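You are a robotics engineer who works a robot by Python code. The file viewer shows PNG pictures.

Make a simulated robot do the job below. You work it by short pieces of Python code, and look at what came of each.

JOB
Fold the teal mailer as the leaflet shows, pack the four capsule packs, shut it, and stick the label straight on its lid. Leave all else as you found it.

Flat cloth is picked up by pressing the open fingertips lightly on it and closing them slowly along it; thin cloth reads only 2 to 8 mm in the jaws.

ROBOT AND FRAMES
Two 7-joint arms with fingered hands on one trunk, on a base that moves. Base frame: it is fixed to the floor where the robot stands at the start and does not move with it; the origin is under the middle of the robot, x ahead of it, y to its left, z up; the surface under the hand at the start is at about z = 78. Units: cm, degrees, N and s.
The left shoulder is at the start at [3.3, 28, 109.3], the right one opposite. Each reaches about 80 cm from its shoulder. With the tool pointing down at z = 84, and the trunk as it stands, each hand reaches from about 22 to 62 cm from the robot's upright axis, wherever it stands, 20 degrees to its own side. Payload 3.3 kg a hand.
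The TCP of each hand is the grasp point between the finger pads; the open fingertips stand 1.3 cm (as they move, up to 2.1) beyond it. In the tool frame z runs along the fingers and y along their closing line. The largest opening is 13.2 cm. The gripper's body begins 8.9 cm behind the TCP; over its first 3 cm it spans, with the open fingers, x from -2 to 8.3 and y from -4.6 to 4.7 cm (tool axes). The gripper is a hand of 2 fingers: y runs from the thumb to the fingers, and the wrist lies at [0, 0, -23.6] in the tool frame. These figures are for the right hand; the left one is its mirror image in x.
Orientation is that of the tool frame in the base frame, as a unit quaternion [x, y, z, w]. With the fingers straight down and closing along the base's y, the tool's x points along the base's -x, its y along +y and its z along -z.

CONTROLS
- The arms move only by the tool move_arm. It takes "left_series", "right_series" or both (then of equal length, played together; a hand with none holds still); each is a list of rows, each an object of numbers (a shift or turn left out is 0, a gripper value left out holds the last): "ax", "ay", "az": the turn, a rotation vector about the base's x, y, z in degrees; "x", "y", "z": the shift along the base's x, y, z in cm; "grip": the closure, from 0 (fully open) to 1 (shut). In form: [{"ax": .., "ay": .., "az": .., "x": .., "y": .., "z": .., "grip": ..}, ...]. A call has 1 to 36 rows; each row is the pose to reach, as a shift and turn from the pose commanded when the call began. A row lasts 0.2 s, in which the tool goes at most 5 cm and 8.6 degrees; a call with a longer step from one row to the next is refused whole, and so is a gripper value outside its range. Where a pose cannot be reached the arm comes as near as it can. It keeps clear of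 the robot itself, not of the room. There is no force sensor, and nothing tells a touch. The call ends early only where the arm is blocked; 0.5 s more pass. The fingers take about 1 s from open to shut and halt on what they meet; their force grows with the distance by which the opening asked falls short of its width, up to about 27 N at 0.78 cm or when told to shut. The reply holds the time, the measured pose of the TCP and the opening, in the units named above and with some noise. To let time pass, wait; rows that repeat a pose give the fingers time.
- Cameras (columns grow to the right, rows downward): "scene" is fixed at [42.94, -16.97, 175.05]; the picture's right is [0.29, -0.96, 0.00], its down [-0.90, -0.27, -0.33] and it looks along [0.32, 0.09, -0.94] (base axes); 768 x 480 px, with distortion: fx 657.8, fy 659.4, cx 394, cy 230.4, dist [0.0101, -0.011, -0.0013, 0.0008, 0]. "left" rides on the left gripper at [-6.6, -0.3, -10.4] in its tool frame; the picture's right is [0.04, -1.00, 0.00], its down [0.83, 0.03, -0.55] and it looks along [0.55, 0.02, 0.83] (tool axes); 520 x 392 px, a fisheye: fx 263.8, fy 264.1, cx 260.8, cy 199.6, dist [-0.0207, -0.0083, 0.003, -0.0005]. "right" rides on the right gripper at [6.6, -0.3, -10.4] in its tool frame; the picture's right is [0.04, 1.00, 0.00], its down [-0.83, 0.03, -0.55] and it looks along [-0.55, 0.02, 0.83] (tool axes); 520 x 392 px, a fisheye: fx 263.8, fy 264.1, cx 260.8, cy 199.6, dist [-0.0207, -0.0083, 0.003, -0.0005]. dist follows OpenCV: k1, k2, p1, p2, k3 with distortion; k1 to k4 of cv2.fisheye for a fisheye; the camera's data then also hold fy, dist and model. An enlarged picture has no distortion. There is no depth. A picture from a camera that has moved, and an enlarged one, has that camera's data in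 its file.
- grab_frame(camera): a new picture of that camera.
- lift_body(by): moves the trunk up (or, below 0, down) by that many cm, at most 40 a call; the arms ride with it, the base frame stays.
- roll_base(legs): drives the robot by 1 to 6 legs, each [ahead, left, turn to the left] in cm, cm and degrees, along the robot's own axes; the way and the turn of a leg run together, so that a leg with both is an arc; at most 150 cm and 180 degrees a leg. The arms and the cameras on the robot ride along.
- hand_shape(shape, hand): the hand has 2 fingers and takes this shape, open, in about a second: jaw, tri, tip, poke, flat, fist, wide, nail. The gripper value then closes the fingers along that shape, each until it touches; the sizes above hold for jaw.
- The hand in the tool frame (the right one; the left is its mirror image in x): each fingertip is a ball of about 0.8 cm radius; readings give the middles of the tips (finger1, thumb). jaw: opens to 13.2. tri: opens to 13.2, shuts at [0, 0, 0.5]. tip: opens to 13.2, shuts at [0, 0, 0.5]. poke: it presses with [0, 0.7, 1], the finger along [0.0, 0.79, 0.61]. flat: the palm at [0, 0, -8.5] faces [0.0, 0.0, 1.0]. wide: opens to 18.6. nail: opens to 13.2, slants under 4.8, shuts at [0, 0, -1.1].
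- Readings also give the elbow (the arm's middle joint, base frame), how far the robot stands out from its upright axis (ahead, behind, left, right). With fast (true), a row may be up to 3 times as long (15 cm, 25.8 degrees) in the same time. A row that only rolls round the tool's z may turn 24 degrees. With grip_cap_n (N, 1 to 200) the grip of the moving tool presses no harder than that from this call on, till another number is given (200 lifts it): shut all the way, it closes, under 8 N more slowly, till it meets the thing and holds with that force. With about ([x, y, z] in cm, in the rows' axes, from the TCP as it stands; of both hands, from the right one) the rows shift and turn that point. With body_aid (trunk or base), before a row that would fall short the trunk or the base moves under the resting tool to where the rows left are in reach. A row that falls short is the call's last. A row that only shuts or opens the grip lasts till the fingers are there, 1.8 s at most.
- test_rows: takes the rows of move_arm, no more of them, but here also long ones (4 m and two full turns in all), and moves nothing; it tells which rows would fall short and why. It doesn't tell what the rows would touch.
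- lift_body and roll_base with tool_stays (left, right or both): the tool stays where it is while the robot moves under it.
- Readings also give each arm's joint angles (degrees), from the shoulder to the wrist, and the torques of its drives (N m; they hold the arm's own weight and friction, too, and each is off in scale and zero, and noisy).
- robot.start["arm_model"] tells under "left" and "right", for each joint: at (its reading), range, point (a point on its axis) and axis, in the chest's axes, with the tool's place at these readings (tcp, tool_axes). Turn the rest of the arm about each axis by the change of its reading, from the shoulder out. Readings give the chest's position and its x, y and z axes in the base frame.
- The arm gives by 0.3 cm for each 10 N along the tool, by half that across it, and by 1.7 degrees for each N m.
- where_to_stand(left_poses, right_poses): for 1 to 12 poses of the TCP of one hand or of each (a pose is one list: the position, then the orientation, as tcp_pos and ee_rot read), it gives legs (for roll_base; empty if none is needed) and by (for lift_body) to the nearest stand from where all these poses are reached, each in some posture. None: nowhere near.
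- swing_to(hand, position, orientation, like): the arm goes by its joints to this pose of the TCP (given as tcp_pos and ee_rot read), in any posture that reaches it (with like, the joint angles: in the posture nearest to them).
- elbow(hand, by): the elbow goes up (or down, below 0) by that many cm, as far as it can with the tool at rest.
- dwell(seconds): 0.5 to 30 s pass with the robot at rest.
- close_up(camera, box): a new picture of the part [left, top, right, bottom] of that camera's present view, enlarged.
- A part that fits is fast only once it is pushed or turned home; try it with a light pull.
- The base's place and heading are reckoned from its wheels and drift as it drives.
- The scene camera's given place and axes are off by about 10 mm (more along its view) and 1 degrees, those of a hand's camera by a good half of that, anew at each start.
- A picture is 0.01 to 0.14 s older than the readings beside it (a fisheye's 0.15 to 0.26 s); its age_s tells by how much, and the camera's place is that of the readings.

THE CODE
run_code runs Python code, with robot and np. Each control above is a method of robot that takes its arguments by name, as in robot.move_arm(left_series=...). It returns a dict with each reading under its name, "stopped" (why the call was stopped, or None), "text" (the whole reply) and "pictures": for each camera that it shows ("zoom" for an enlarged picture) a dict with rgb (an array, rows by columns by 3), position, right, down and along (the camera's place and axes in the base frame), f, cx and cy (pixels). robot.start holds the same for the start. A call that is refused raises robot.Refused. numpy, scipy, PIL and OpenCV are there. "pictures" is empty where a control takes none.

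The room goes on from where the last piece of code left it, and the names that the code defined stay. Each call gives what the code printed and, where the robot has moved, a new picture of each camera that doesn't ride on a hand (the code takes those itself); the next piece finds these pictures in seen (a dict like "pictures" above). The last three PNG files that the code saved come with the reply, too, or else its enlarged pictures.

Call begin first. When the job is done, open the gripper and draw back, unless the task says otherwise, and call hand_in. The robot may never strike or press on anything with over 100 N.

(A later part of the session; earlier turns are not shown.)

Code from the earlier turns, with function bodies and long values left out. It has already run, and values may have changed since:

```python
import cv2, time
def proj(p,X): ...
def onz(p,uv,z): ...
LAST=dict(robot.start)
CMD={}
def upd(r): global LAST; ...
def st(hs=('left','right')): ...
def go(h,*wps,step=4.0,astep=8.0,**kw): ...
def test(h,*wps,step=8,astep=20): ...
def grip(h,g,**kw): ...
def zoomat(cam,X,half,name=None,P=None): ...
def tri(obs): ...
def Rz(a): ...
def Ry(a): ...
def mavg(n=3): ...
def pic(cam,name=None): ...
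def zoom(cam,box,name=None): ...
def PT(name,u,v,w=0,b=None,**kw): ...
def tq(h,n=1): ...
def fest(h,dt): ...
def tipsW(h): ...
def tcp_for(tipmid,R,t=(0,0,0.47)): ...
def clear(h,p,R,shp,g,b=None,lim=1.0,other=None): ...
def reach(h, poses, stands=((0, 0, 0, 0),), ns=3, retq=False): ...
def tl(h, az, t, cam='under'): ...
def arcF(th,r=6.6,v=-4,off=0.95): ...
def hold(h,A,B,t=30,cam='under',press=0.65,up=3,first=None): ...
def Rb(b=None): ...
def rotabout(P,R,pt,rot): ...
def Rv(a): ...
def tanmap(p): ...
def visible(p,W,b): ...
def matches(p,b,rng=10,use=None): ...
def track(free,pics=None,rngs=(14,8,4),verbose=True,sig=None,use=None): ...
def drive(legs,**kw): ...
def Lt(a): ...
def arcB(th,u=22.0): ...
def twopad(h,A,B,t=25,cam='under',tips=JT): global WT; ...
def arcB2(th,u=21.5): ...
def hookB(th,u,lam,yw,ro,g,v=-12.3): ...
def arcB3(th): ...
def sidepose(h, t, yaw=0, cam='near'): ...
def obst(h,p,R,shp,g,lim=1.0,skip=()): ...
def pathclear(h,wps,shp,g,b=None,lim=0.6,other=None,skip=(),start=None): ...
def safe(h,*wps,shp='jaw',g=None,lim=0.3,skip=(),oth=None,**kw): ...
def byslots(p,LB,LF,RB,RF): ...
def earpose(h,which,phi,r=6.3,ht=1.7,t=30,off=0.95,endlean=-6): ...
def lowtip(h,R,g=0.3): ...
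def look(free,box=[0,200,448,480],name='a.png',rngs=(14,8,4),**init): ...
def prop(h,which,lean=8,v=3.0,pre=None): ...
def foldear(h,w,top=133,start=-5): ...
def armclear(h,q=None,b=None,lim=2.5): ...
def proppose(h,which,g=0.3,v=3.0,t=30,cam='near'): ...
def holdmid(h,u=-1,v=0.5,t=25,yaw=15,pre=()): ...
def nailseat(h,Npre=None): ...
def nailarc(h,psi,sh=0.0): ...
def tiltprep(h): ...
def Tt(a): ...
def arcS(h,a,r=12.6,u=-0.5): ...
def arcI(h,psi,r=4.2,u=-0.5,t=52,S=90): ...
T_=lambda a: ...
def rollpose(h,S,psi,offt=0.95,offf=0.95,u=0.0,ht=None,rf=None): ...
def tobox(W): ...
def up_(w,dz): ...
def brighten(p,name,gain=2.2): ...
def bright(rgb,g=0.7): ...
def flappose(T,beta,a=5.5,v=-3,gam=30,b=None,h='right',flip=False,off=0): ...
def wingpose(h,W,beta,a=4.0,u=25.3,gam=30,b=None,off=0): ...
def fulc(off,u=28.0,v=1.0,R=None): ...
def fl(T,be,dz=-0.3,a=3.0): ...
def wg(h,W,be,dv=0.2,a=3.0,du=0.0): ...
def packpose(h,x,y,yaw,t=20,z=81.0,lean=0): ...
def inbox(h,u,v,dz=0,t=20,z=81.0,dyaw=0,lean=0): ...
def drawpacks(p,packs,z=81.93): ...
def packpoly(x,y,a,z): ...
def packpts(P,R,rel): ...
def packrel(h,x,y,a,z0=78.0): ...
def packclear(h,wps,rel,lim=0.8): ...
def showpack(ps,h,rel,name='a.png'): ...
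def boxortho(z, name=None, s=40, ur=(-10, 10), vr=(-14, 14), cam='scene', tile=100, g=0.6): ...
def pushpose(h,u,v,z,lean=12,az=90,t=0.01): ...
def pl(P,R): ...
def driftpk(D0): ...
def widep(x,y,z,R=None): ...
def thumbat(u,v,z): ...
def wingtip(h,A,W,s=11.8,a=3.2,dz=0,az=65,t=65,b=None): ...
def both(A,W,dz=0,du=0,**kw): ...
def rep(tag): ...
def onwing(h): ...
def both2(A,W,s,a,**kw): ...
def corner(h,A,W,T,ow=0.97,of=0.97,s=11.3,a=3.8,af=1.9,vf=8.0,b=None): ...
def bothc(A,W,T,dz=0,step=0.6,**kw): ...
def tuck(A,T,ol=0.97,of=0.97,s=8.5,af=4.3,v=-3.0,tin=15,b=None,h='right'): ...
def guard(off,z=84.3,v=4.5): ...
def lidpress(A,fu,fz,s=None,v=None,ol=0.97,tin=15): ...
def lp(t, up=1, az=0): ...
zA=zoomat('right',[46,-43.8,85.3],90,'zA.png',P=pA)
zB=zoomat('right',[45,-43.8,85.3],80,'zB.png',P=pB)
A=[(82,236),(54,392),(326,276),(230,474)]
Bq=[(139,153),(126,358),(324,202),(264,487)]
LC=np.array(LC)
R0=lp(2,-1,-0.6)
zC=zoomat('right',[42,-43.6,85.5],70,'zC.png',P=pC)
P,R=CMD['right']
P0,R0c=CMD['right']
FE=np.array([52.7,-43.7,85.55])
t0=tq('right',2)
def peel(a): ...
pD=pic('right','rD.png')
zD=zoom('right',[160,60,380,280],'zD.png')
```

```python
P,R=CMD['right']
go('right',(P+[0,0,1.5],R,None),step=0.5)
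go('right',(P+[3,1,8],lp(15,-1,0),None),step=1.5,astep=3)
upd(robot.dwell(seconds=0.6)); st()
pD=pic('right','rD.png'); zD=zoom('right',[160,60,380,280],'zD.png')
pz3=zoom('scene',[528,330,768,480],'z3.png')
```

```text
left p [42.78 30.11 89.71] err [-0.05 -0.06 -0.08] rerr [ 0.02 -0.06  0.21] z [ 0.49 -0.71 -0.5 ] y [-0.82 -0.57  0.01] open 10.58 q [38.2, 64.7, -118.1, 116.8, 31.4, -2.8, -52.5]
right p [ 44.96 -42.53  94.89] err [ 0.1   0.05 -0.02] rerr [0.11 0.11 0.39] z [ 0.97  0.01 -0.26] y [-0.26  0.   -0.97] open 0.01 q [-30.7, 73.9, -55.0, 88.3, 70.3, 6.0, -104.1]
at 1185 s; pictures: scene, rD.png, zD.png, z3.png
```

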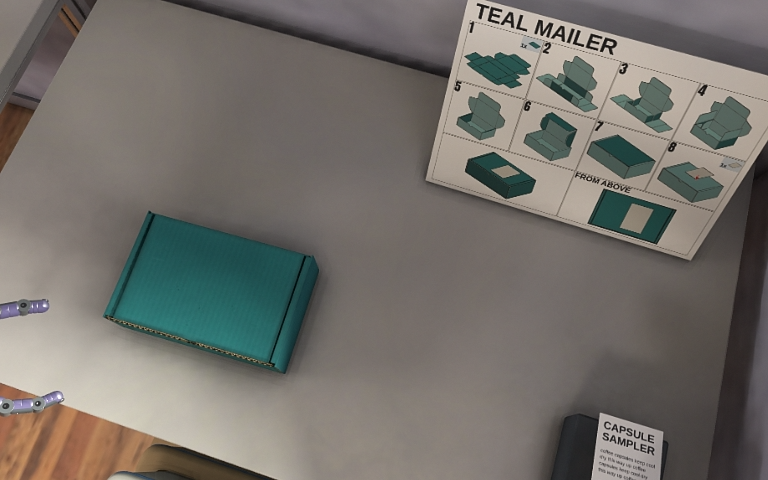

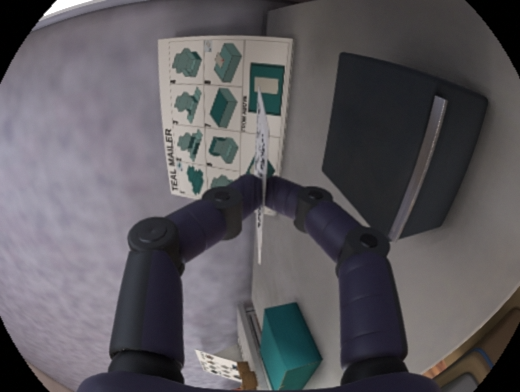

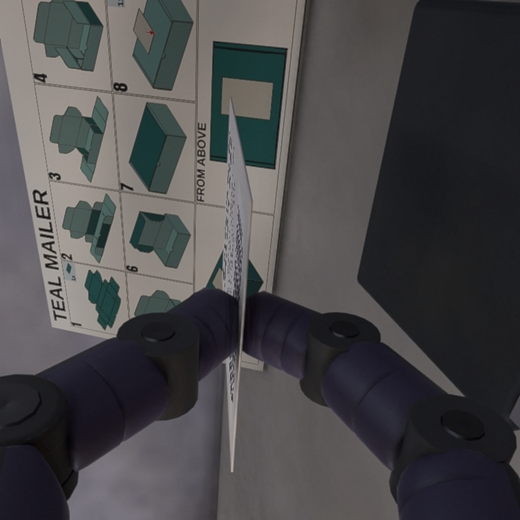

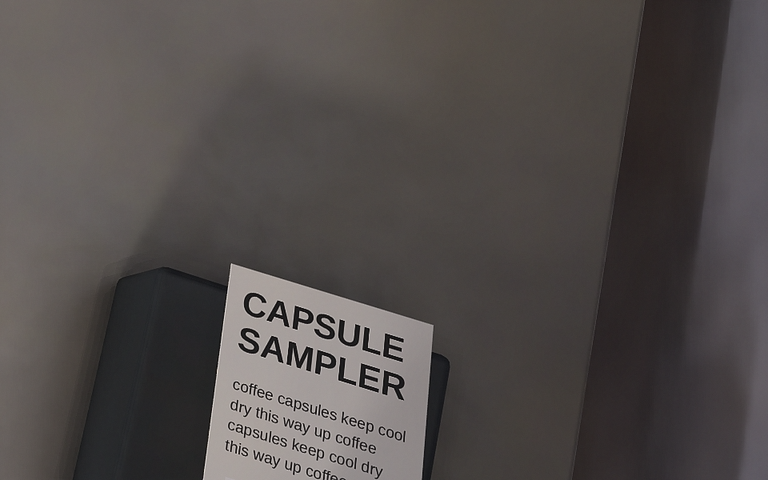

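```python
Rg=Rv(np.array([-0.29,0.47,0.2]))*R0 if False else R0
Pg=np.array([42.0,-43.7,85.72])
LT=Rg.inv().apply(LC-Pg); print(LT.round(2))   # far-right, far-left, near-right, near-left in the tool frame
print(PT('base',5.7,-2.07,7.9), PT('base',-5.7,-2.07,7.6))
def layP(t,h=0.0,zl=86.0):
    R=Rb()*lp(t,-1,0); fe=PT('base',5.7,-2.07,0); fe[2]=zl+h
    return fe-R.apply(LT[:2].mean(0)),R
for t in (18,20,22,24,26,30):
    P,R=layP(t); print(t,P.round(2),[clear('right',P,R,'jaw',g,lim=3)[:2] for g in (1.0,0.93)])
P,R=layP(24)
poses=[(P,R),(P+R.apply([0,0,-6]),R),(P+[0,0,5],R),(P+[0,-20,8],R)]
stands=[(dx,dy,dz,da) for dx in (-6,-12,-18) for dy in (0,6,12) for dz in (0,-8) for da in (0,-15,15)]
M=reach('right',poses,stands,ns=6)
for s,m in sorted(zip(stands,M),key=lambda a:-a[1].min())[:25]: print(s,m.round(0))
print(robot.where_to_stand(right_poses=[pl(*p) for p in poses])['text'][:500])
```

```text
[[ 3.76 -0.12 10.81]
 [-3.88 -0.18 10.78]
 [ 3.73  0.25 -0.75]
 [-3.87  0.18 -0.77]]
[63.09 12.47 86.04] [51.69 12.25 85.74]
18 [52.78 12.21 89.2 ] [[(0.27, 'F', 'f2'), (0.55, 'L', 'f2')], [(-0.06, 'F', 'f2'), (0.25, 'L', 'f2')]]
20 [52.9  12.21 89.55] [[(0.74, 'F', 'f2'), (1.02, 'L', 'f2')], [(0.41, 'F', 'f2'), (0.71, 'T', 'f2')]]
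22 [53.03 12.22 89.91] [[(1.21, 'F', 'f2'), (1.49, 'L', 'f2')], [(0.89, 'F', 'f2'), (1.18, 'L', 'f2')]]
24 [53.17 12.22 90.26] [[(1.69, 'F', 'f2'), (1.95, 'L', 'f2')], [(1.36, 'F', 'f2'), (1.62, 'L', 'f2')]]
26 [53.33 12.22 90.6 ] [[(2.16, 'F', 'f2'), (2.35, 'L', 'f2')], [(1.84, 'F', 'f2'), (2.03, 'L', 'f2')]]
30 [53.67 12.23 91.27] [[], [(2.79, 'F', 'f2'), (2.83, 'L', 'f2')]]
(-18, 6, -8, 0) [31. 28. 34. 31.]
(-18, 12, -8, 0) [34. 26. 38. 32.]
(-18, 12, -8, -15) [25. 31. 28. 51.]
(-12, 12, 0, -15) [25. 26. 29. 47.]
(-18, 6, 0, 0) [25. 27. 29. 45.]
(-18, 12, 0, 0) [36. 23. 36. 45.]
(-18, 0, -8, 0) [20. 23. 23. 33.]
(-12, 6, 0, 0) [26. 20. 22. 32.]
(-12, 6, -8, -15) [19. 19. 22. 34.]
(-12, 12, -8, -15) [30. 19. 32. 35.]
(-18, 6, 0, 15) [26. 19. 25. 30.]
(-12, 12, -8, 0) [26. 18. 28. 19.]
(-18, 12, 0, 15) [23. 18. 21. 31.]
(-18, 0, 0, 15) [29. 22. 30. 18.]
(-18, 12, -8, 15) [26. 19. 26. 17.]
(-18, 12, 0, -15) [17. 27. 23. 52.]
(-6, 12, -8, -15) [17. 20. 25. 22.]
(-6, 6, -8, -15) [17. 18. 21. 22.]
(-12, 12, 0, 0) [24. 21. 16. 33.]
(-12, 0, -8, 0) [21. 16. 24. 22.]
(-12, 6, -8, 0) [25. 16. 25. 19.]
(-12, 0, 0, 0) [15. 15. 19. 19.]
(-18, 6, -8, -15) [15. 20. 17. 50.]
(-12, 6, 0, -15) [14. 19. 18. 47.]
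(-18, 6, -8, 15) [26. 14. 23. 17.]
legs: []
by: 0.0
at 1185 s; pictures: scene
```

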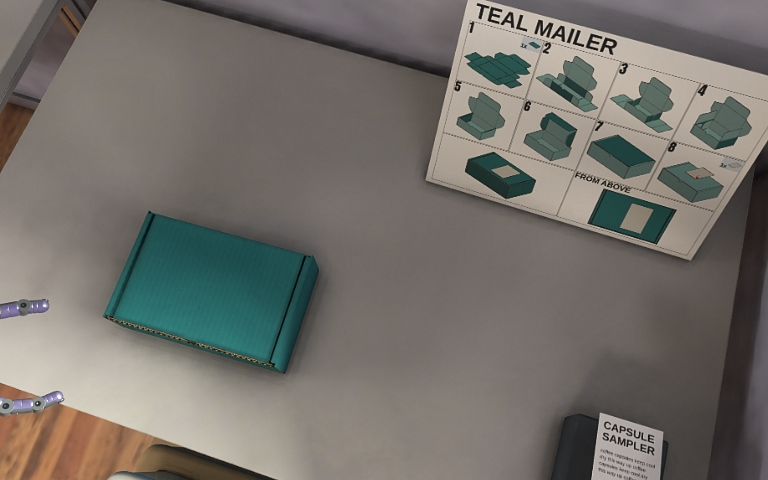

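```python
zl=zoom('right',[150,262,410,392],'zl.png')
pl_=pic('left','l.png')
zs=zoom('scene',[0,0,240,150],'zs.png')
print(onz(zs,(5,330),78),onz(zs,(5,330),95),onz(zs,(200,5),78),onz(zs,(200,5),95))
```

```text
[77.73 62.46 78.  ] [71.56 48.39 95.  ] [99.27 61.9  78.  ] [89.29 47.93 95.  ]
at 1185 s; pictures: zl.png, l.png, zs.png
```

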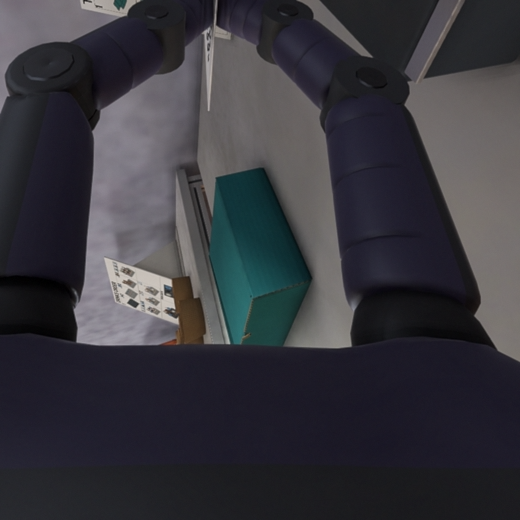

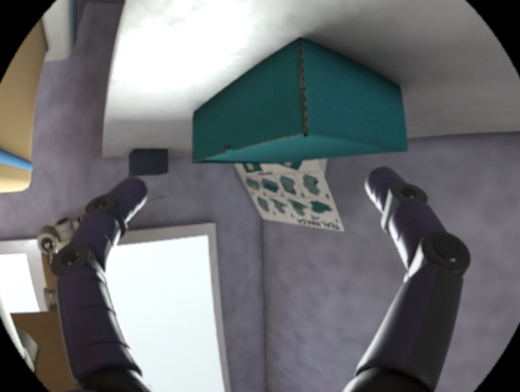

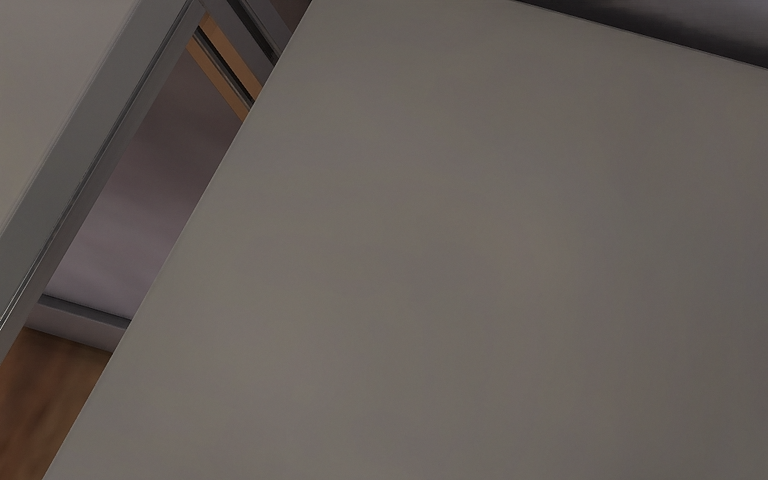

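```python
drive([[-12,6,0]])
st()
P,R=layP(22)
safe('right',([45,-22,98],lp(20,-1,0),None),([52,-8,96],R,None),step=3)
upd(robot.dwell(seconds=0.6)); st()
pD=pic('right','rD.png')
zs=zoomat('scene',[55,3,90],110,'zs.png')
```

```text
drive None [4.51, 18.14, -0.8]
left p [31.03 36.02 89.89] err [0. 0. 0.] rerr [0. 0. 0.] z [ 0.49 -0.71 -0.5 ] y [-0.82 -0.57  0.01] open 10.58 q [38.2, 64.7, -118.1, 116.8, 31.4, -2.8, -52.5]
right p [ 32.97 -36.72  94.74] err [0. 0. 0.] rerr [0. 0. 0.] z [ 0.97  0.01 -0.26] y [-0.26  0.   -0.97] open 0.01 q [-30.7, 73.9, -55.0, 88.3, 70.3, 6.0, -104.1]
left p [30.98 36.17 89.77] err [-0.05  0.15 -0.12] rerr [-0.08 -0.07 -0.11] z [ 0.49 -0.72 -0.5 ] y [-0.82 -0.57  0.01] open 10.58 q [38.0, 64.8, -118.2, 116.9, 31.6, -2.8, -52.7]
right p [51.81 -7.82 96.06] err [-0.19  0.18  0.06] rerr [-0.03 -0.03 -0.31] z [ 0.93  0.01 -0.37] y [-0.37 -0.01 -0.93] open 0.01 q [6.8, 35.6, -53.6, 109.9, 41.9, -37.6, -155.1]
at 1191 s; pictures: scene, rD.png, zs.png
```

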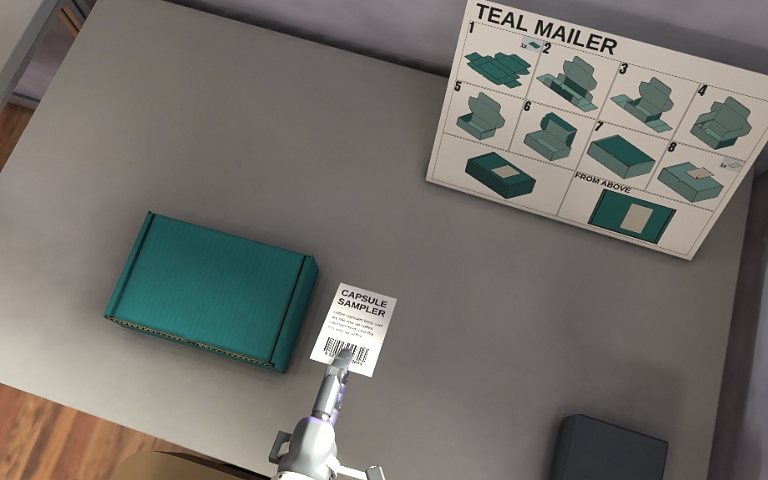

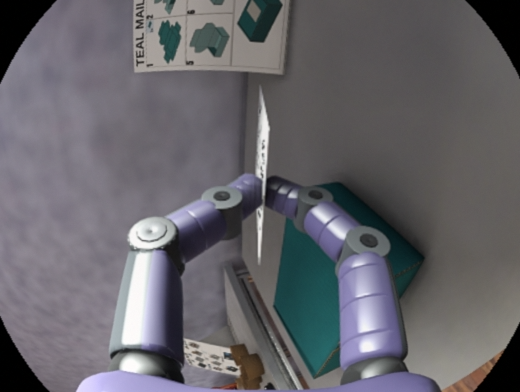

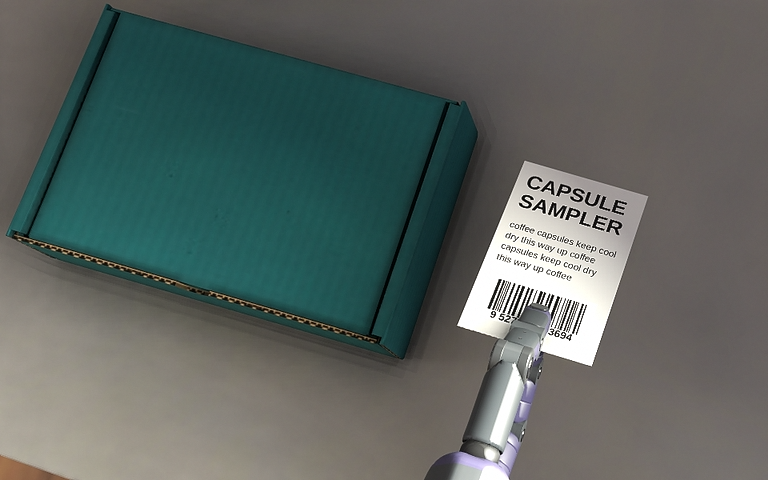

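```python
m=mavg(3)['right']; Wl=m[1].apply(LT)+m[0]
print(proj(zs,Wl).round(1))
obsuv=[(648,195),(524,161),(593,366),(457,326)]
for w,uv in zip(Wl,obsuv): print(w.round(2),(onz(zs,uv,w[2])-w).round(2))
P,R=layP(22)
print(test('right',(P+[0,0,5],R,None),(P,R,None),(P+R.apply([0,0,-6]),R,None),step=4))
M,Q=reach('right',[(P+[0,0,5],R),(P,R),(P+R.apply([0,0,-6]),R)],ns=6,retq=True); print(M.round(0),Q[0].round(0))
im=boxortho(86.0,'bo.png')
```

```text
[[651.4 191.6]
 [526.8 156.7]
 [595.  364.3]
 [460.3 324.4]]
[ 61.93 -11.45  92.13] [-0.25  0.13  0.  ]
[61.82 -3.81 92.2 ] [-0.29  0.07  0.  ]
[ 51.07 -11.56  96.12] [-0.12  0.07  0.  ]
[50.98 -3.96 96.19] [-0.13  0.14  0.  ]
every row is in reach
right fingertips at the last pose, as now bent (base frame): [[47.6, 12.3, 91.5], [48.0, 12.3, 92.5]]
[[18. 23. 18.]] [[  57.    2. -129.   81.   66.  -78. -117.]
 [  48.    1. -124.   68.   57.  -67. -111.]
 [  62.   -5. -122.   87.  -56.  -94.   -3.]]
at 1193 s; pictures: scene, bo.png
```

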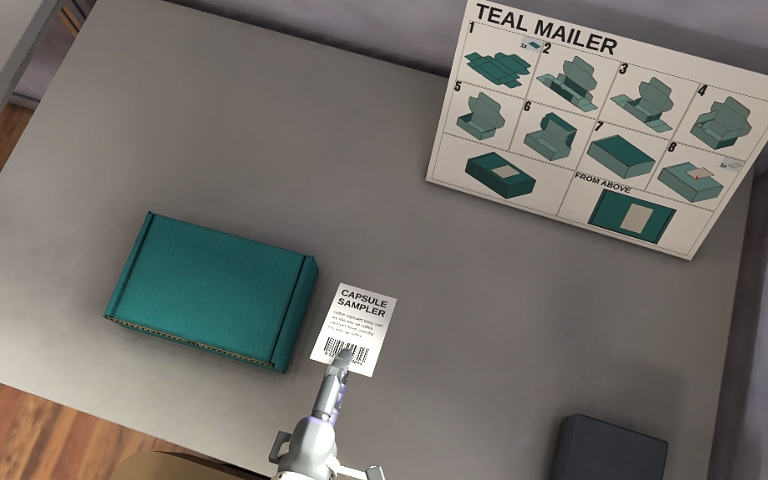

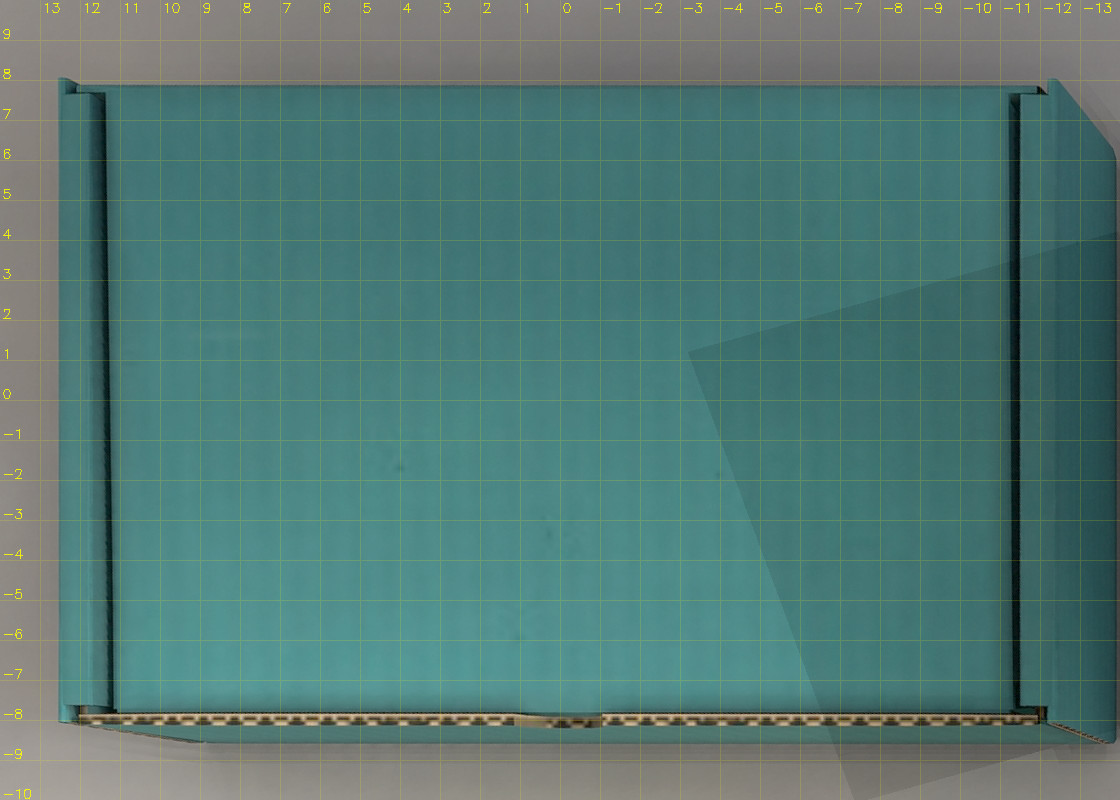

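```python
P,R=layP(22)
safe('right',(P+[0,-8,6],R,None),(P+[0,0,4],R,None),step=2)
st()
for tp in [([58,34,90],tl('left',80,60)),([56,34,90],tl('left',70,60)),([54,33,90],tl('left',60,60))]:
    print(test('left',(*tp,None))[:60], tp[0]+tp[1].apply([-6.6,-0.3,-10.4]), clear('left',np.array(tp[0],float),tp[1],'jaw',0.2,lim=4))
print(LAST['right_elbow'],armclear('right'))
```

```text
left p [30.98 36.19 89.75] err [-0.05  0.17 -0.14] rerr [-0.08 -0.07 -0.11] z [ 0.49 -0.72 -0.5 ] y [-0.82 -0.57  0.01] open 10.58 q [37.9, 64.7, -118.2, 117.0, 31.6, -2.9, -52.8]
right p [52.87 12.44 93.94] err [-0.16  0.22  0.03] rerr [-0.05  0.08 -0.42] z [ 0.93  0.01 -0.38] y [-0.38 -0.01 -0.93] open 0.01 q [22.1, 0.8, -78.1, 78.9, 66.0, -39.9, -164.0]
left hand would fall short: row 4 (row 4: the arm is stretch [56.16 46.17 89.48] []
every row is in reach
left fingertips at the last pose, as n [52.07 45.67 89.48] []
every row is in reach
left fingertips at the last pose, as n [48.11 43.81 89.48] [(3.82, 'SL', 'ftip'), (3.85, 'PL', 'ftip')]
[17.98, -7.63, 105.86] []
at 1196 s; pictures: scene
```

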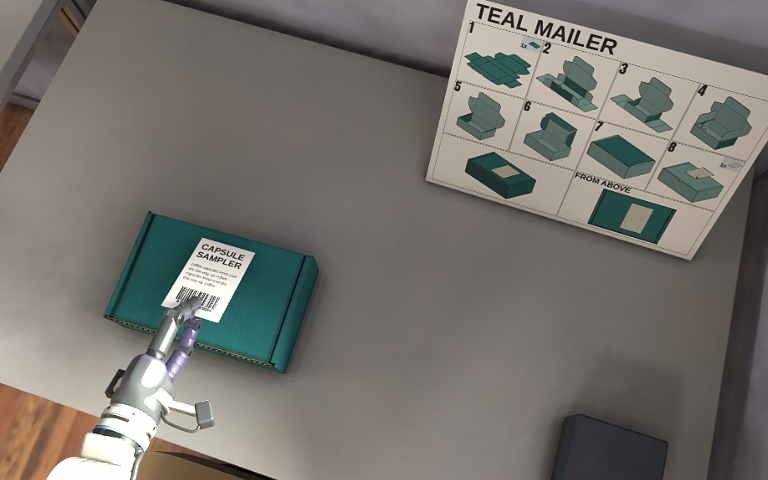

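```python
r=upd(robot.elbow(hand='right',by=6)); print(r['stopped']); st()
safe('left',([45,38,92],tl('left',60,60),None),([54,34,91],tl('left',65,60),None))
upd(robot.dwell(seconds=0.6)); st()
pL=pic('left'); zL=zoomat('left',[58,12.3,88],55,'zL.png',P=pL)
zs=zoomat('scene',[58,12.3,90],55,'zs.png')
m=mavg(3)['right']; Wl=m[1].apply(LT)+m[0]
print(proj(zs,Wl).round(1)); print(proj(zL,Wl).round(1))
print(proj(zL,[PT('base',u,v,w) for u,v,w in [(8.05,12.47,7.85),(-8.05,12.47,7.85),(8.05,-12.47,7.85),(-8.05,-12.47,7.85)]]).round(1))
```

```text
None
left p [30.97 36.21 89.77] err [-0.06  0.19 -0.12] rerr [-0.08 -0.07 -0.11] z [ 0.49 -0.72 -0.5 ] y [-0.82 -0.57  0.01] open 10.58 q [37.9, 64.7, -118.2, 117.0, 31.7, -2.9, -52.9]
right p [53.02 12.3  93.9 ] err [-0.01  0.08 -0.01] rerr [-0.03 -0.03 -0.31] z [ 0.93  0.01 -0.37] y [-0.37 -0.01 -0.93] open 0.01 q [46.4, 2.6, -117.3, 76.3, 73.4, -67.6, -133.8]
left p [53.96 34.25 91.  ] err [-0.04  0.25  0.  ] rerr [-0.21 -0.05 -0.02] z [ 0.37 -0.79 -0.5 ] y [-0.91 -0.42  0.  ] open 10.58 q [61.4, 42.5, -106.8, 72.9, 2.3, 23.2, -27.7]
right p [52.96 12.29 93.78] err [-0.07  0.07 -0.13] rerr [-0.03 -0.03 -0.31] z [ 0.93  0.01 -0.37] y [-0.37 -0.01 -0.93] open 0.01 q [46.5, 2.5, -117.5, 76.7, 74.1, -67.9, -134.5]
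[[558.6 125.3]
 [326.7  60.6]
 [397.7 433.5]
 [148.8 360.2]]
[[404.7 339. ]
 [496.4 333.9]
 [ 73.9 478.7]
 [ 95.5 508.3]]
[[819.8 115. ]
 [-86.7  57.4]
 [403.9 245.4]
 [-36.8 242. ]]
at 1201 s; pictures: scene, zL.png, zs.png
```

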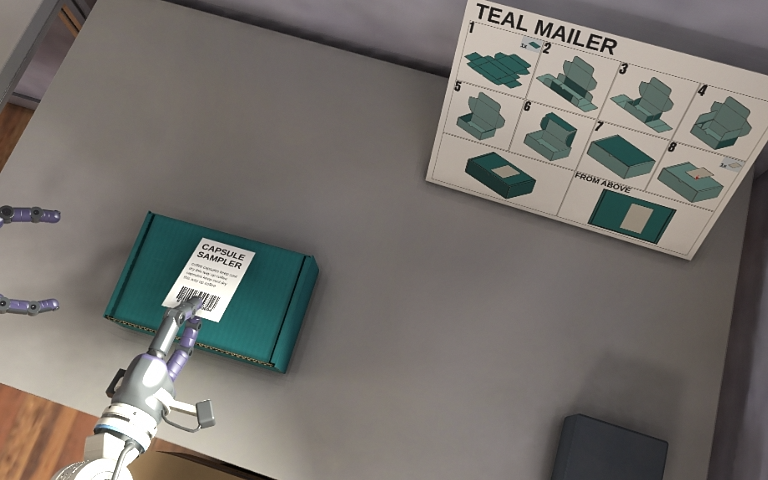

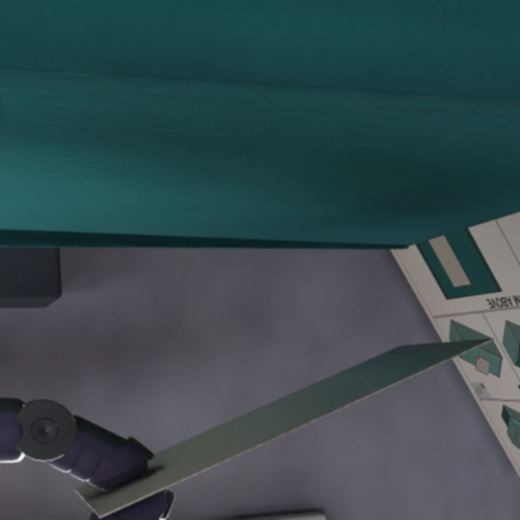

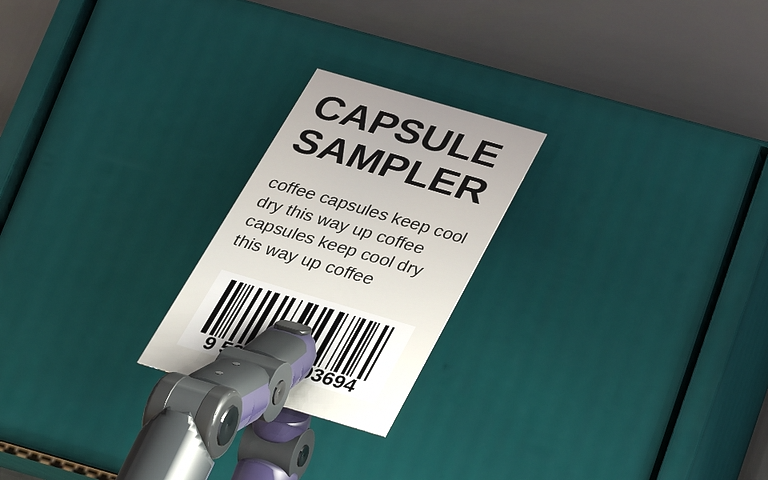

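```python
S_=[(547,134),(318,68),(386,437),(137,363)]; L_=[(401,346),(493,339),(76,488),(100,517)]
X=[]
for a,b,w in zip(S_,L_,Wl):
    x,e=tri([(zs,a),(zL,b)]); X.append(x); print(tobox(x).round(2),round(e,2),'model',tobox(w).round(2),'z',x[2].round(2))
X=np.array(X); Bx=np.array([tobox(x) for x in X])
print('yaw of long edges',np.degrees(np.arctan2(*(Bx[0]-Bx[2])[[1,0]])),np.degrees(np.arctan2(*(Bx[1]-Bx[3])[[1,0]])),'short',np.degrees(np.arctan2(-(Bx[1]-Bx[0])[0],(Bx[1]-Bx[0])[1])),np.degrees(np.arctan2(-(Bx[3]-Bx[2])[0],(Bx[3]-Bx[2])[1])))
print(np.linalg.norm(X[0]-X[2]),np.linalg.norm(X[1]-X[3]),np.linalg.norm(X[0]-X[1]),np.linalg.norm(X[2]-X[3]))
print(tri([(zL,(408,248)),(pic('scene'),proj(pic('scene'),PT('base',8.05,-12.3,7.86)))]),PT('base',8.05,-12.3,7.86))
```

```text
[[ 5.31 -5.64 11.91]] 0.1 model [[ 5.63 -5.87 11.7 ]] z 90.05
[[ 5.4   1.95 11.89]] 0.08 model [[ 5.66  1.78 11.77]] z 90.03
[[-5.33 -5.55 15.94]] 0.12 model [[-5.24 -5.77 15.69]] z 94.08
[[-5.24  2.07 15.93]] 0.13 model [[-5.18  1.83 15.76]] z 94.07
Traceback (most recent call last):
  File "code224", line 6, in <module>
    print('yaw of long edges',np.degrees(np.arctan2(*(Bx[0]-Bx[2])[[1,0]])),np.degrees(np.arctan2(*(Bx[1]-Bx[3])[[1,0]])),'short',np.degrees(np.arctan2(-(Bx[1]-Bx[0])[0],(Bx[1]-Bx[0])[1])),np.degrees(np.arctan2(-(Bx[3]-Bx[2])[0],(Bx[3]-Bx[2])[1])))
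                                                     ~~~~~~~~~~~~~^^^^^^^
IndexError: index 1 is out of bounds for axis 0 with size 1
at 1201 s; pictures: none, as the robot has not moved
```

```python
P,R=CMD['right']; fe=X[:2].mean(0)
P1,R1=rotabout(P,R,fe,Rz(0.5)); P1=P1+Rb().apply([0.3,-0.18,0])
safe('right',(P1,R1,None),(P1+[0,0,-3.4],R1,None),step=0.7)
upd(robot.dwell(seconds=0.6)); st()
pL=pic('left'); zL=zoomat('left',[58,12.3,87.5],55,'zL.png',P=pL)
BOXS=None
zs=zoomat('scene',[57.5,12.3,87],55,'zs.png')
pD=pic('right'); zD=zoomat('right',[63,12.3,86.5],45,'zD.png',P=pD)
```

```text
left p [53.95 34.26 90.99] err [-0.05  0.26 -0.01] rerr [-0.21 -0.05 -0.02] z [ 0.37 -0.79 -0.5 ] y [-0.91 -0.42  0.  ] open 10.58 q [61.4, 42.5, -106.8, 72.8, 2.3, 23.2, -27.7]
right p [53.29 12.07 90.33] err [-0.05  0.11 -0.18] rerr [-0.14  0.08 -0.21] z [ 0.93  0.02 -0.38] y [-0.38 -0.01 -0.93] open 0.01 q [42.1, 2.9, -114.6, 69.5, 64.6, -61.2, -125.9]
at 1204 s; pictures: scene, zL.png, zs.png, zD.png
```

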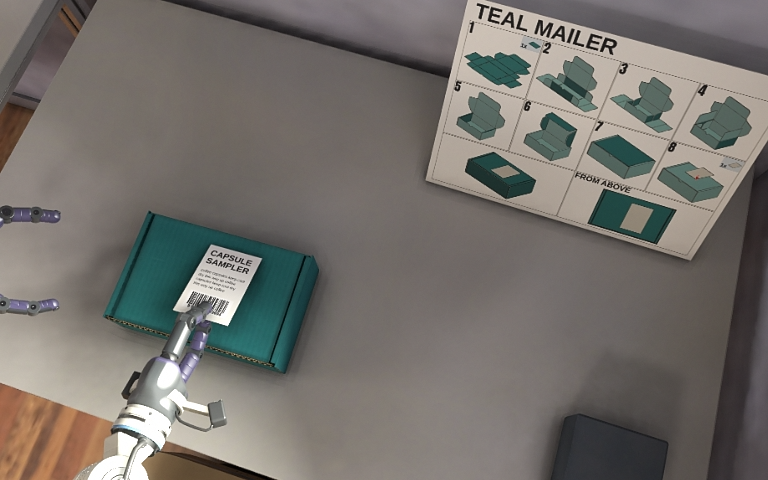

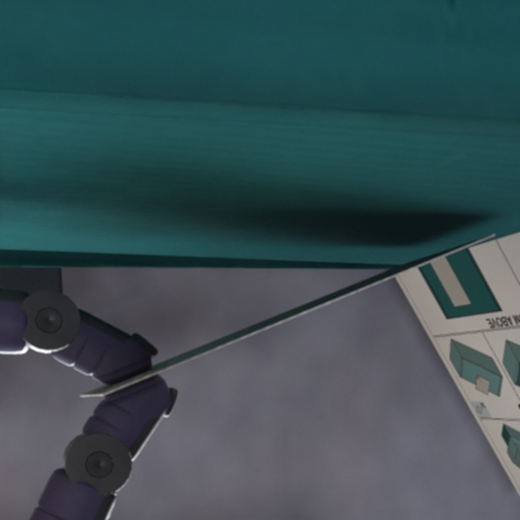

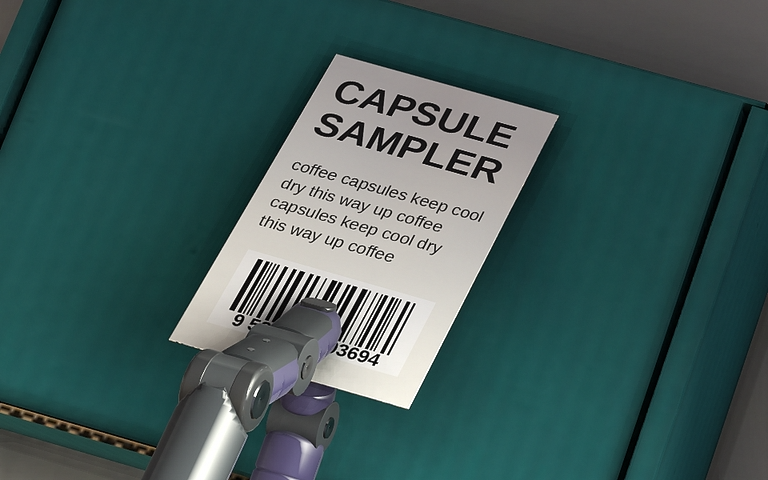

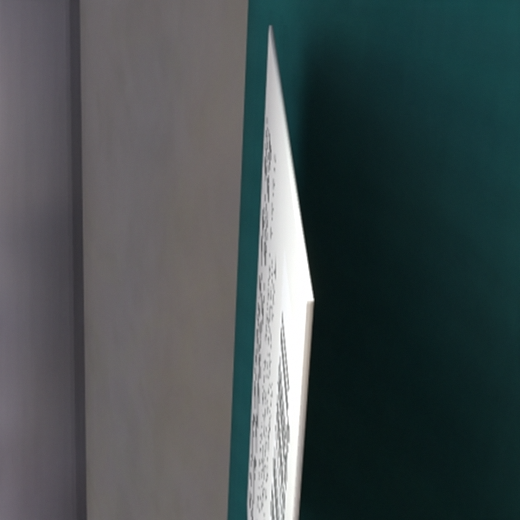

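```python
def rep(X):
    Bx=np.array([np.ravel(tobox(x)) for x in X]); print(Bx.round(2).tolist())
    print('long',np.degrees(np.arctan2(*(Bx[0]-Bx[2])[[1,0]])).round(2),np.degrees(np.arctan2(*(Bx[1]-Bx[3])[[1,0]])).round(2),'short',np.degrees(np.arctan2(-(Bx[1]-Bx[0])[0],(Bx[1]-Bx[0])[1])).round(2),np.degrees(np.arctan2(-(Bx[3]-Bx[2])[0],(Bx[3]-Bx[2])[1])).round(2),'centre',Bx.mean(0).round(2))
xfl,e=tri([(zs,(336,54)),(zL,(494,235))]); print(xfl,e)
X2=[onz(zs,uv,z) for uv,z in zip([(559,115),(336,54),(409,408),(169,341)],[xfl[2],xfl[2],xfl[2]+4.03,xfl[2]+4.03])]; rep(X2)
P,R=CMD['right']
go('right',(P+[0,0,-0.45],R,None),step=0.12)
upd(robot.dwell(seconds=0.6)); st()
pL=pic('left'); zL=zoomat('left',[61.5,12.3,86.5],35,'zL.png',P=pL)
zs=zoomat('scene',[57.5,12.3,87],55,'zs.png')
pD=pic('right'); zD=zoomat('right',[63,12.3,86.5],45,'zD.png',P=pD)
```

```text
[62.92 16.35 86.62] 0.07612524904561864
[[5.53, -5.82, 8.48], [5.53, 1.78, 8.48], [-5.12, -5.76, 12.51], [-5.16, 1.81, 12.51]]
long -0.31 -0.12 short -0.0 0.32 centre [ 0.19 -2.   10.5 ]
left p [53.95 34.27 90.99] err [-0.05  0.27 -0.01] rerr [-0.21 -0.05 -0.02] z [ 0.37 -0.79 -0.5 ] y [-0.91 -0.42  0.  ] open 10.58 q [61.4, 42.5, -106.8, 72.8, 2.3, 23.2, -27.7]
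right p [53.2  12.08 90.13] err [-0.14  0.12  0.07] rerr [-0.14  0.08 -0.21] z [ 0.93  0.02 -0.38] y [-0.38 -0.01 -0.93] open 0.01 q [41.6, 2.6, -114.3, 68.5, 63.8, -60.6, -125.1]
at 1205 s; pictures: scene, zL.png, zs.png, zD.png
```

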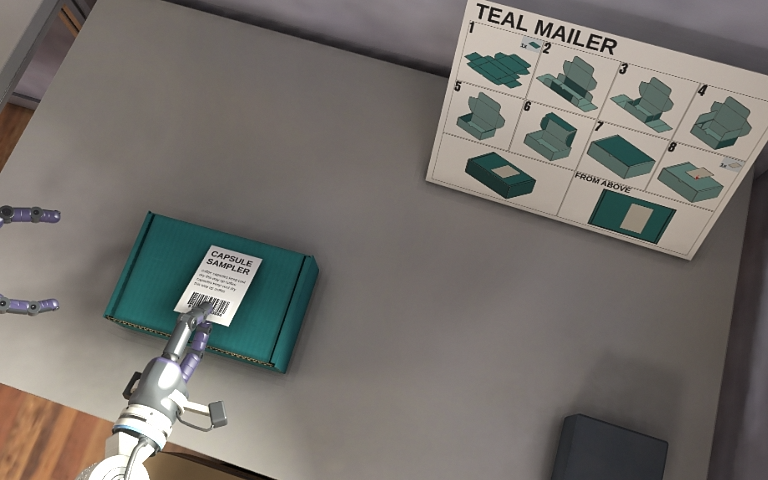

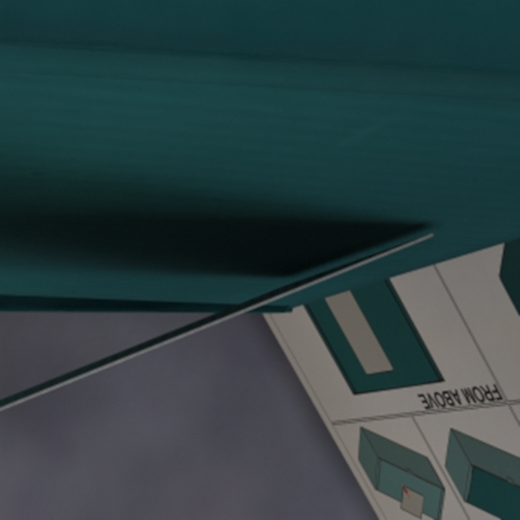

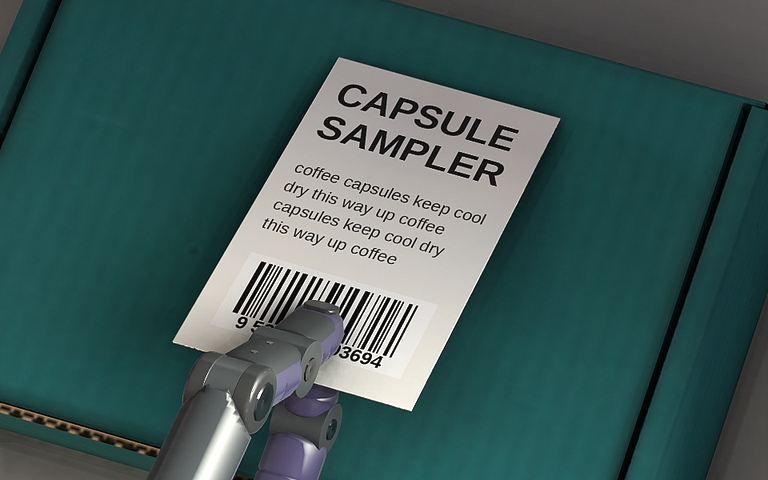

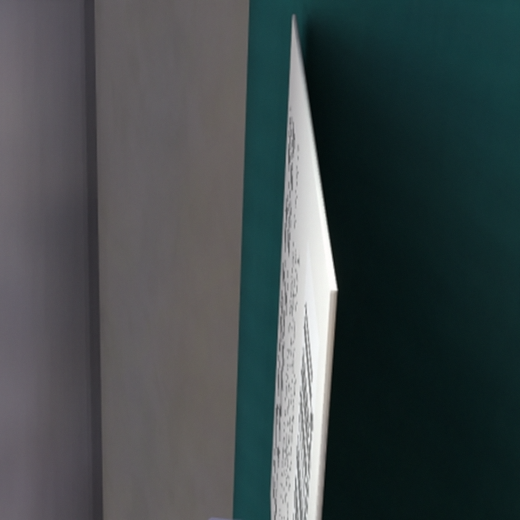

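```python
P,R=CMD['right']
go('right',(P+[0.15,-0.02,0],R,None),(P+[0.15,-0.02,-0.25],R,None),step=0.1)
upd(robot.dwell(seconds=0.6)); st()
pL=pic('left'); zL=zoomat('left',[61.5,12.3,86.5],35,'zL.png',P=pL)
zs=zoomat('scene',[57.5,12.3,87],55,'zs.png')
pD=pic('right','rD.png')
```

```text
left p [53.95 34.27 90.99] err [-0.05  0.27 -0.01] rerr [-0.21 -0.05 -0.02] z [ 0.37 -0.79 -0.5 ] y [-0.91 -0.42  0.  ] open 10.58 q [61.4, 42.5, -106.8, 72.8, 2.3, 23.2, -27.7]
right p [53.56 12.07 89.88] err [0.07 0.13 0.07] rerr [-0.14  0.08 -0.21] z [ 0.93  0.02 -0.38] y [-0.38 -0.01 -0.93] open 0.01 q [41.3, 2.5, -113.9, 67.6, 62.9, -60.0, -124.3]
at 1207 s; pictures: scene, zL.png, zs.png, rD.png
```

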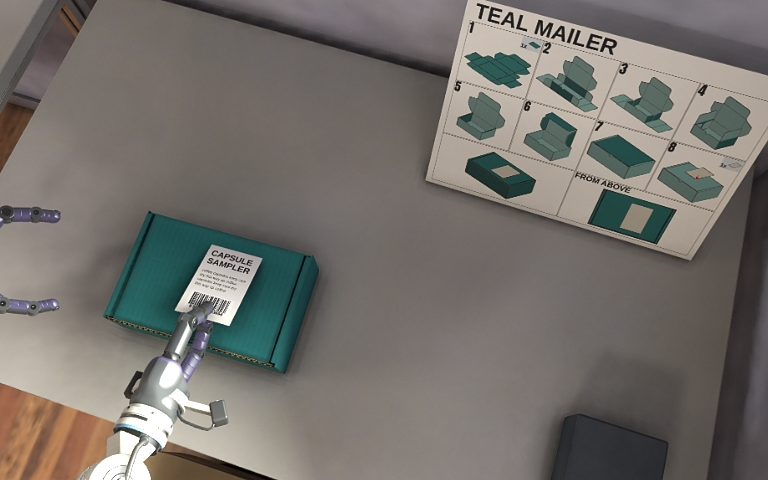

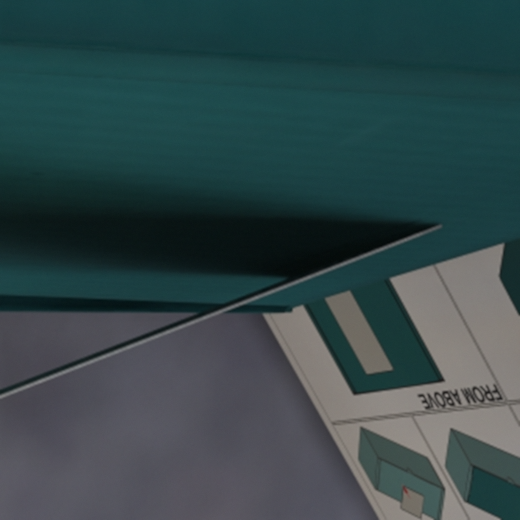

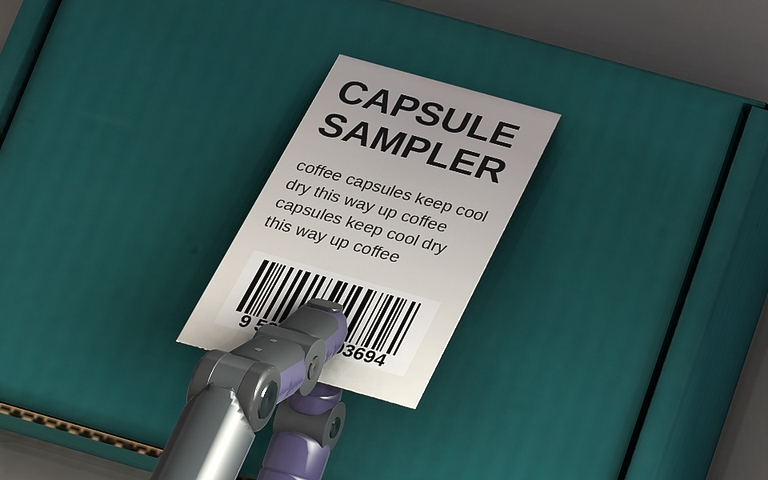

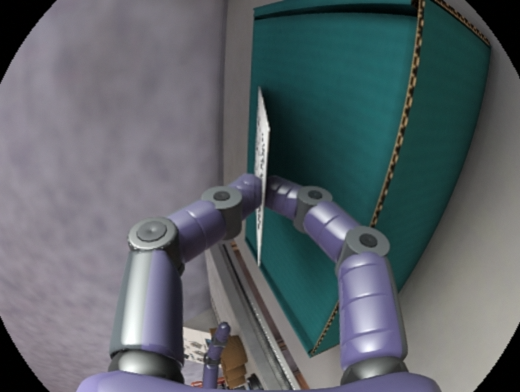

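```python
grip('right',0.94)
upd(robot.dwell(seconds=0.6)); st(); print(LAST['right_fingertips'])
pL=pic('left'); zL=zoomat('left',[57,12.3,87.5],60,'zL.png',P=pL)
zs=zoomat('scene',[57.5,12.3,87],55,'zs.png')
pD=pic('right','rD.png')
```

```text
left p [53.95 34.27 90.99] err [-0.05  0.27 -0.01] rerr [-0.21 -0.05 -0.02] z [ 0.37 -0.79 -0.5 ] y [-0.91 -0.42  0.  ] open 10.58 q [61.4, 42.5, -106.8, 72.8, 2.3, 23.2, -27.7]
right p [53.57 12.07 89.88] err [0.08 0.13 0.07] rerr [-0.14  0.08 -0.21] z [ 0.93  0.02 -0.38] y [-0.38 -0.01 -0.93] open 0.86 q [41.3, 2.5, -113.9, 67.6, 62.9, -60.0, -124.3]
[[0.02, 1.2, 0.52], [0.0, -1.21, 0.41]]
at 1209 s; pictures: scene, zL.png, zs.png, rD.png
```

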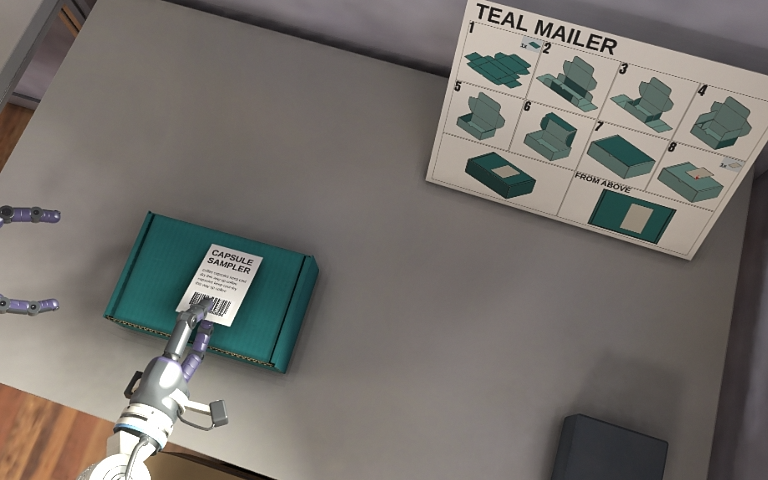

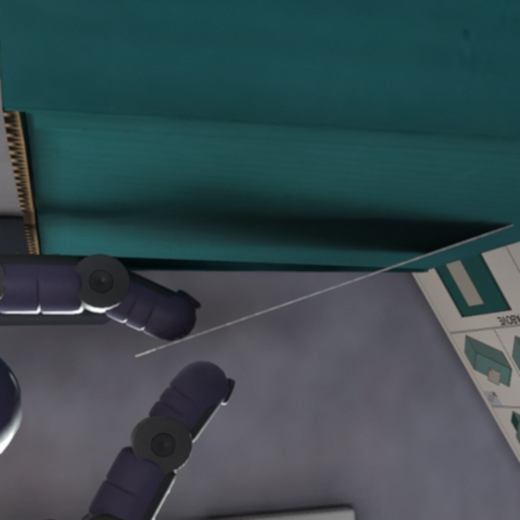

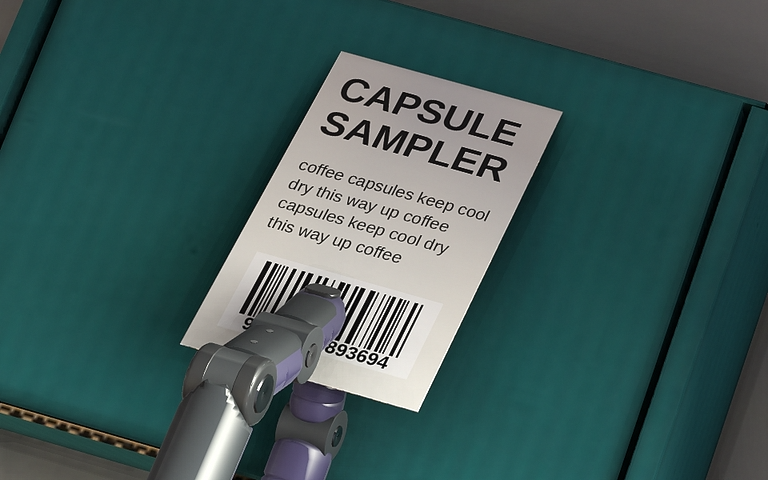

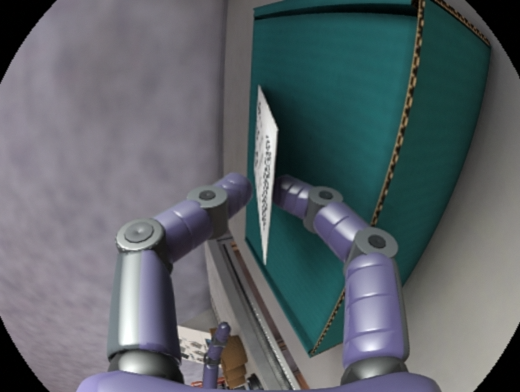

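```python
def labcorners(p):
    im=p['rgb'].astype(float); m=((im[...,0]>110)&(im[...,0]>im[...,1]*0.93)).astype(np.uint8)
    n,l,s,c=cv2.connectedComponentsWithStats(m); i=1+s[1:,4].argmax(); ys,xs=np.nonzero(l==i)
    return [(int(xs[k]),int(ys[k])) for k in ((xs-0.3*ys).argmax(),(-ys-0.2*xs).argmax(),(ys+0.5*xs).argmax(),(-xs+0.3*ys).argmax())]
print(labcorners(zs))
P,R=CMD['right']
go('right',(P+Rb().apply([-0.4,0,0]),R,None),step=0.15)
upd(robot.dwell(seconds=0.6)); st()
pL=pic('left'); zL=zoomat('left',[57,12.3,87.5],60,'zL.png',P=pL)
zs=zoomat('scene',[57.5,12.3,87],55,'zs.png'); print(labcorners(zs))
```

```text
[(561, 112), (341, 52), (417, 411), (180, 343)]
left p [53.95 34.26 90.99] err [-0.05  0.26 -0.01] rerr [-0.21 -0.05 -0.02] z [ 0.37 -0.79 -0.5 ] y [-0.91 -0.42  0.  ] open 10.58 q [61.4, 42.5, -106.8, 72.8, 2.3, 23.2, -27.7]
right p [53.12 12.12 89.79] err [ 0.03  0.19 -0.02] rerr [-0.14  0.08 -0.21] z [ 0.93  0.02 -0.38] y [-0.38 -0.01 -0.93] open 0.86 q [41.1, 2.4, -114.6, 67.9, 64.0, -60.3, -124.9]
[(561, 113), (341, 52), (417, 414), (180, 346)]
at 1210 s; pictures: scene, zL.png, zs.png
```

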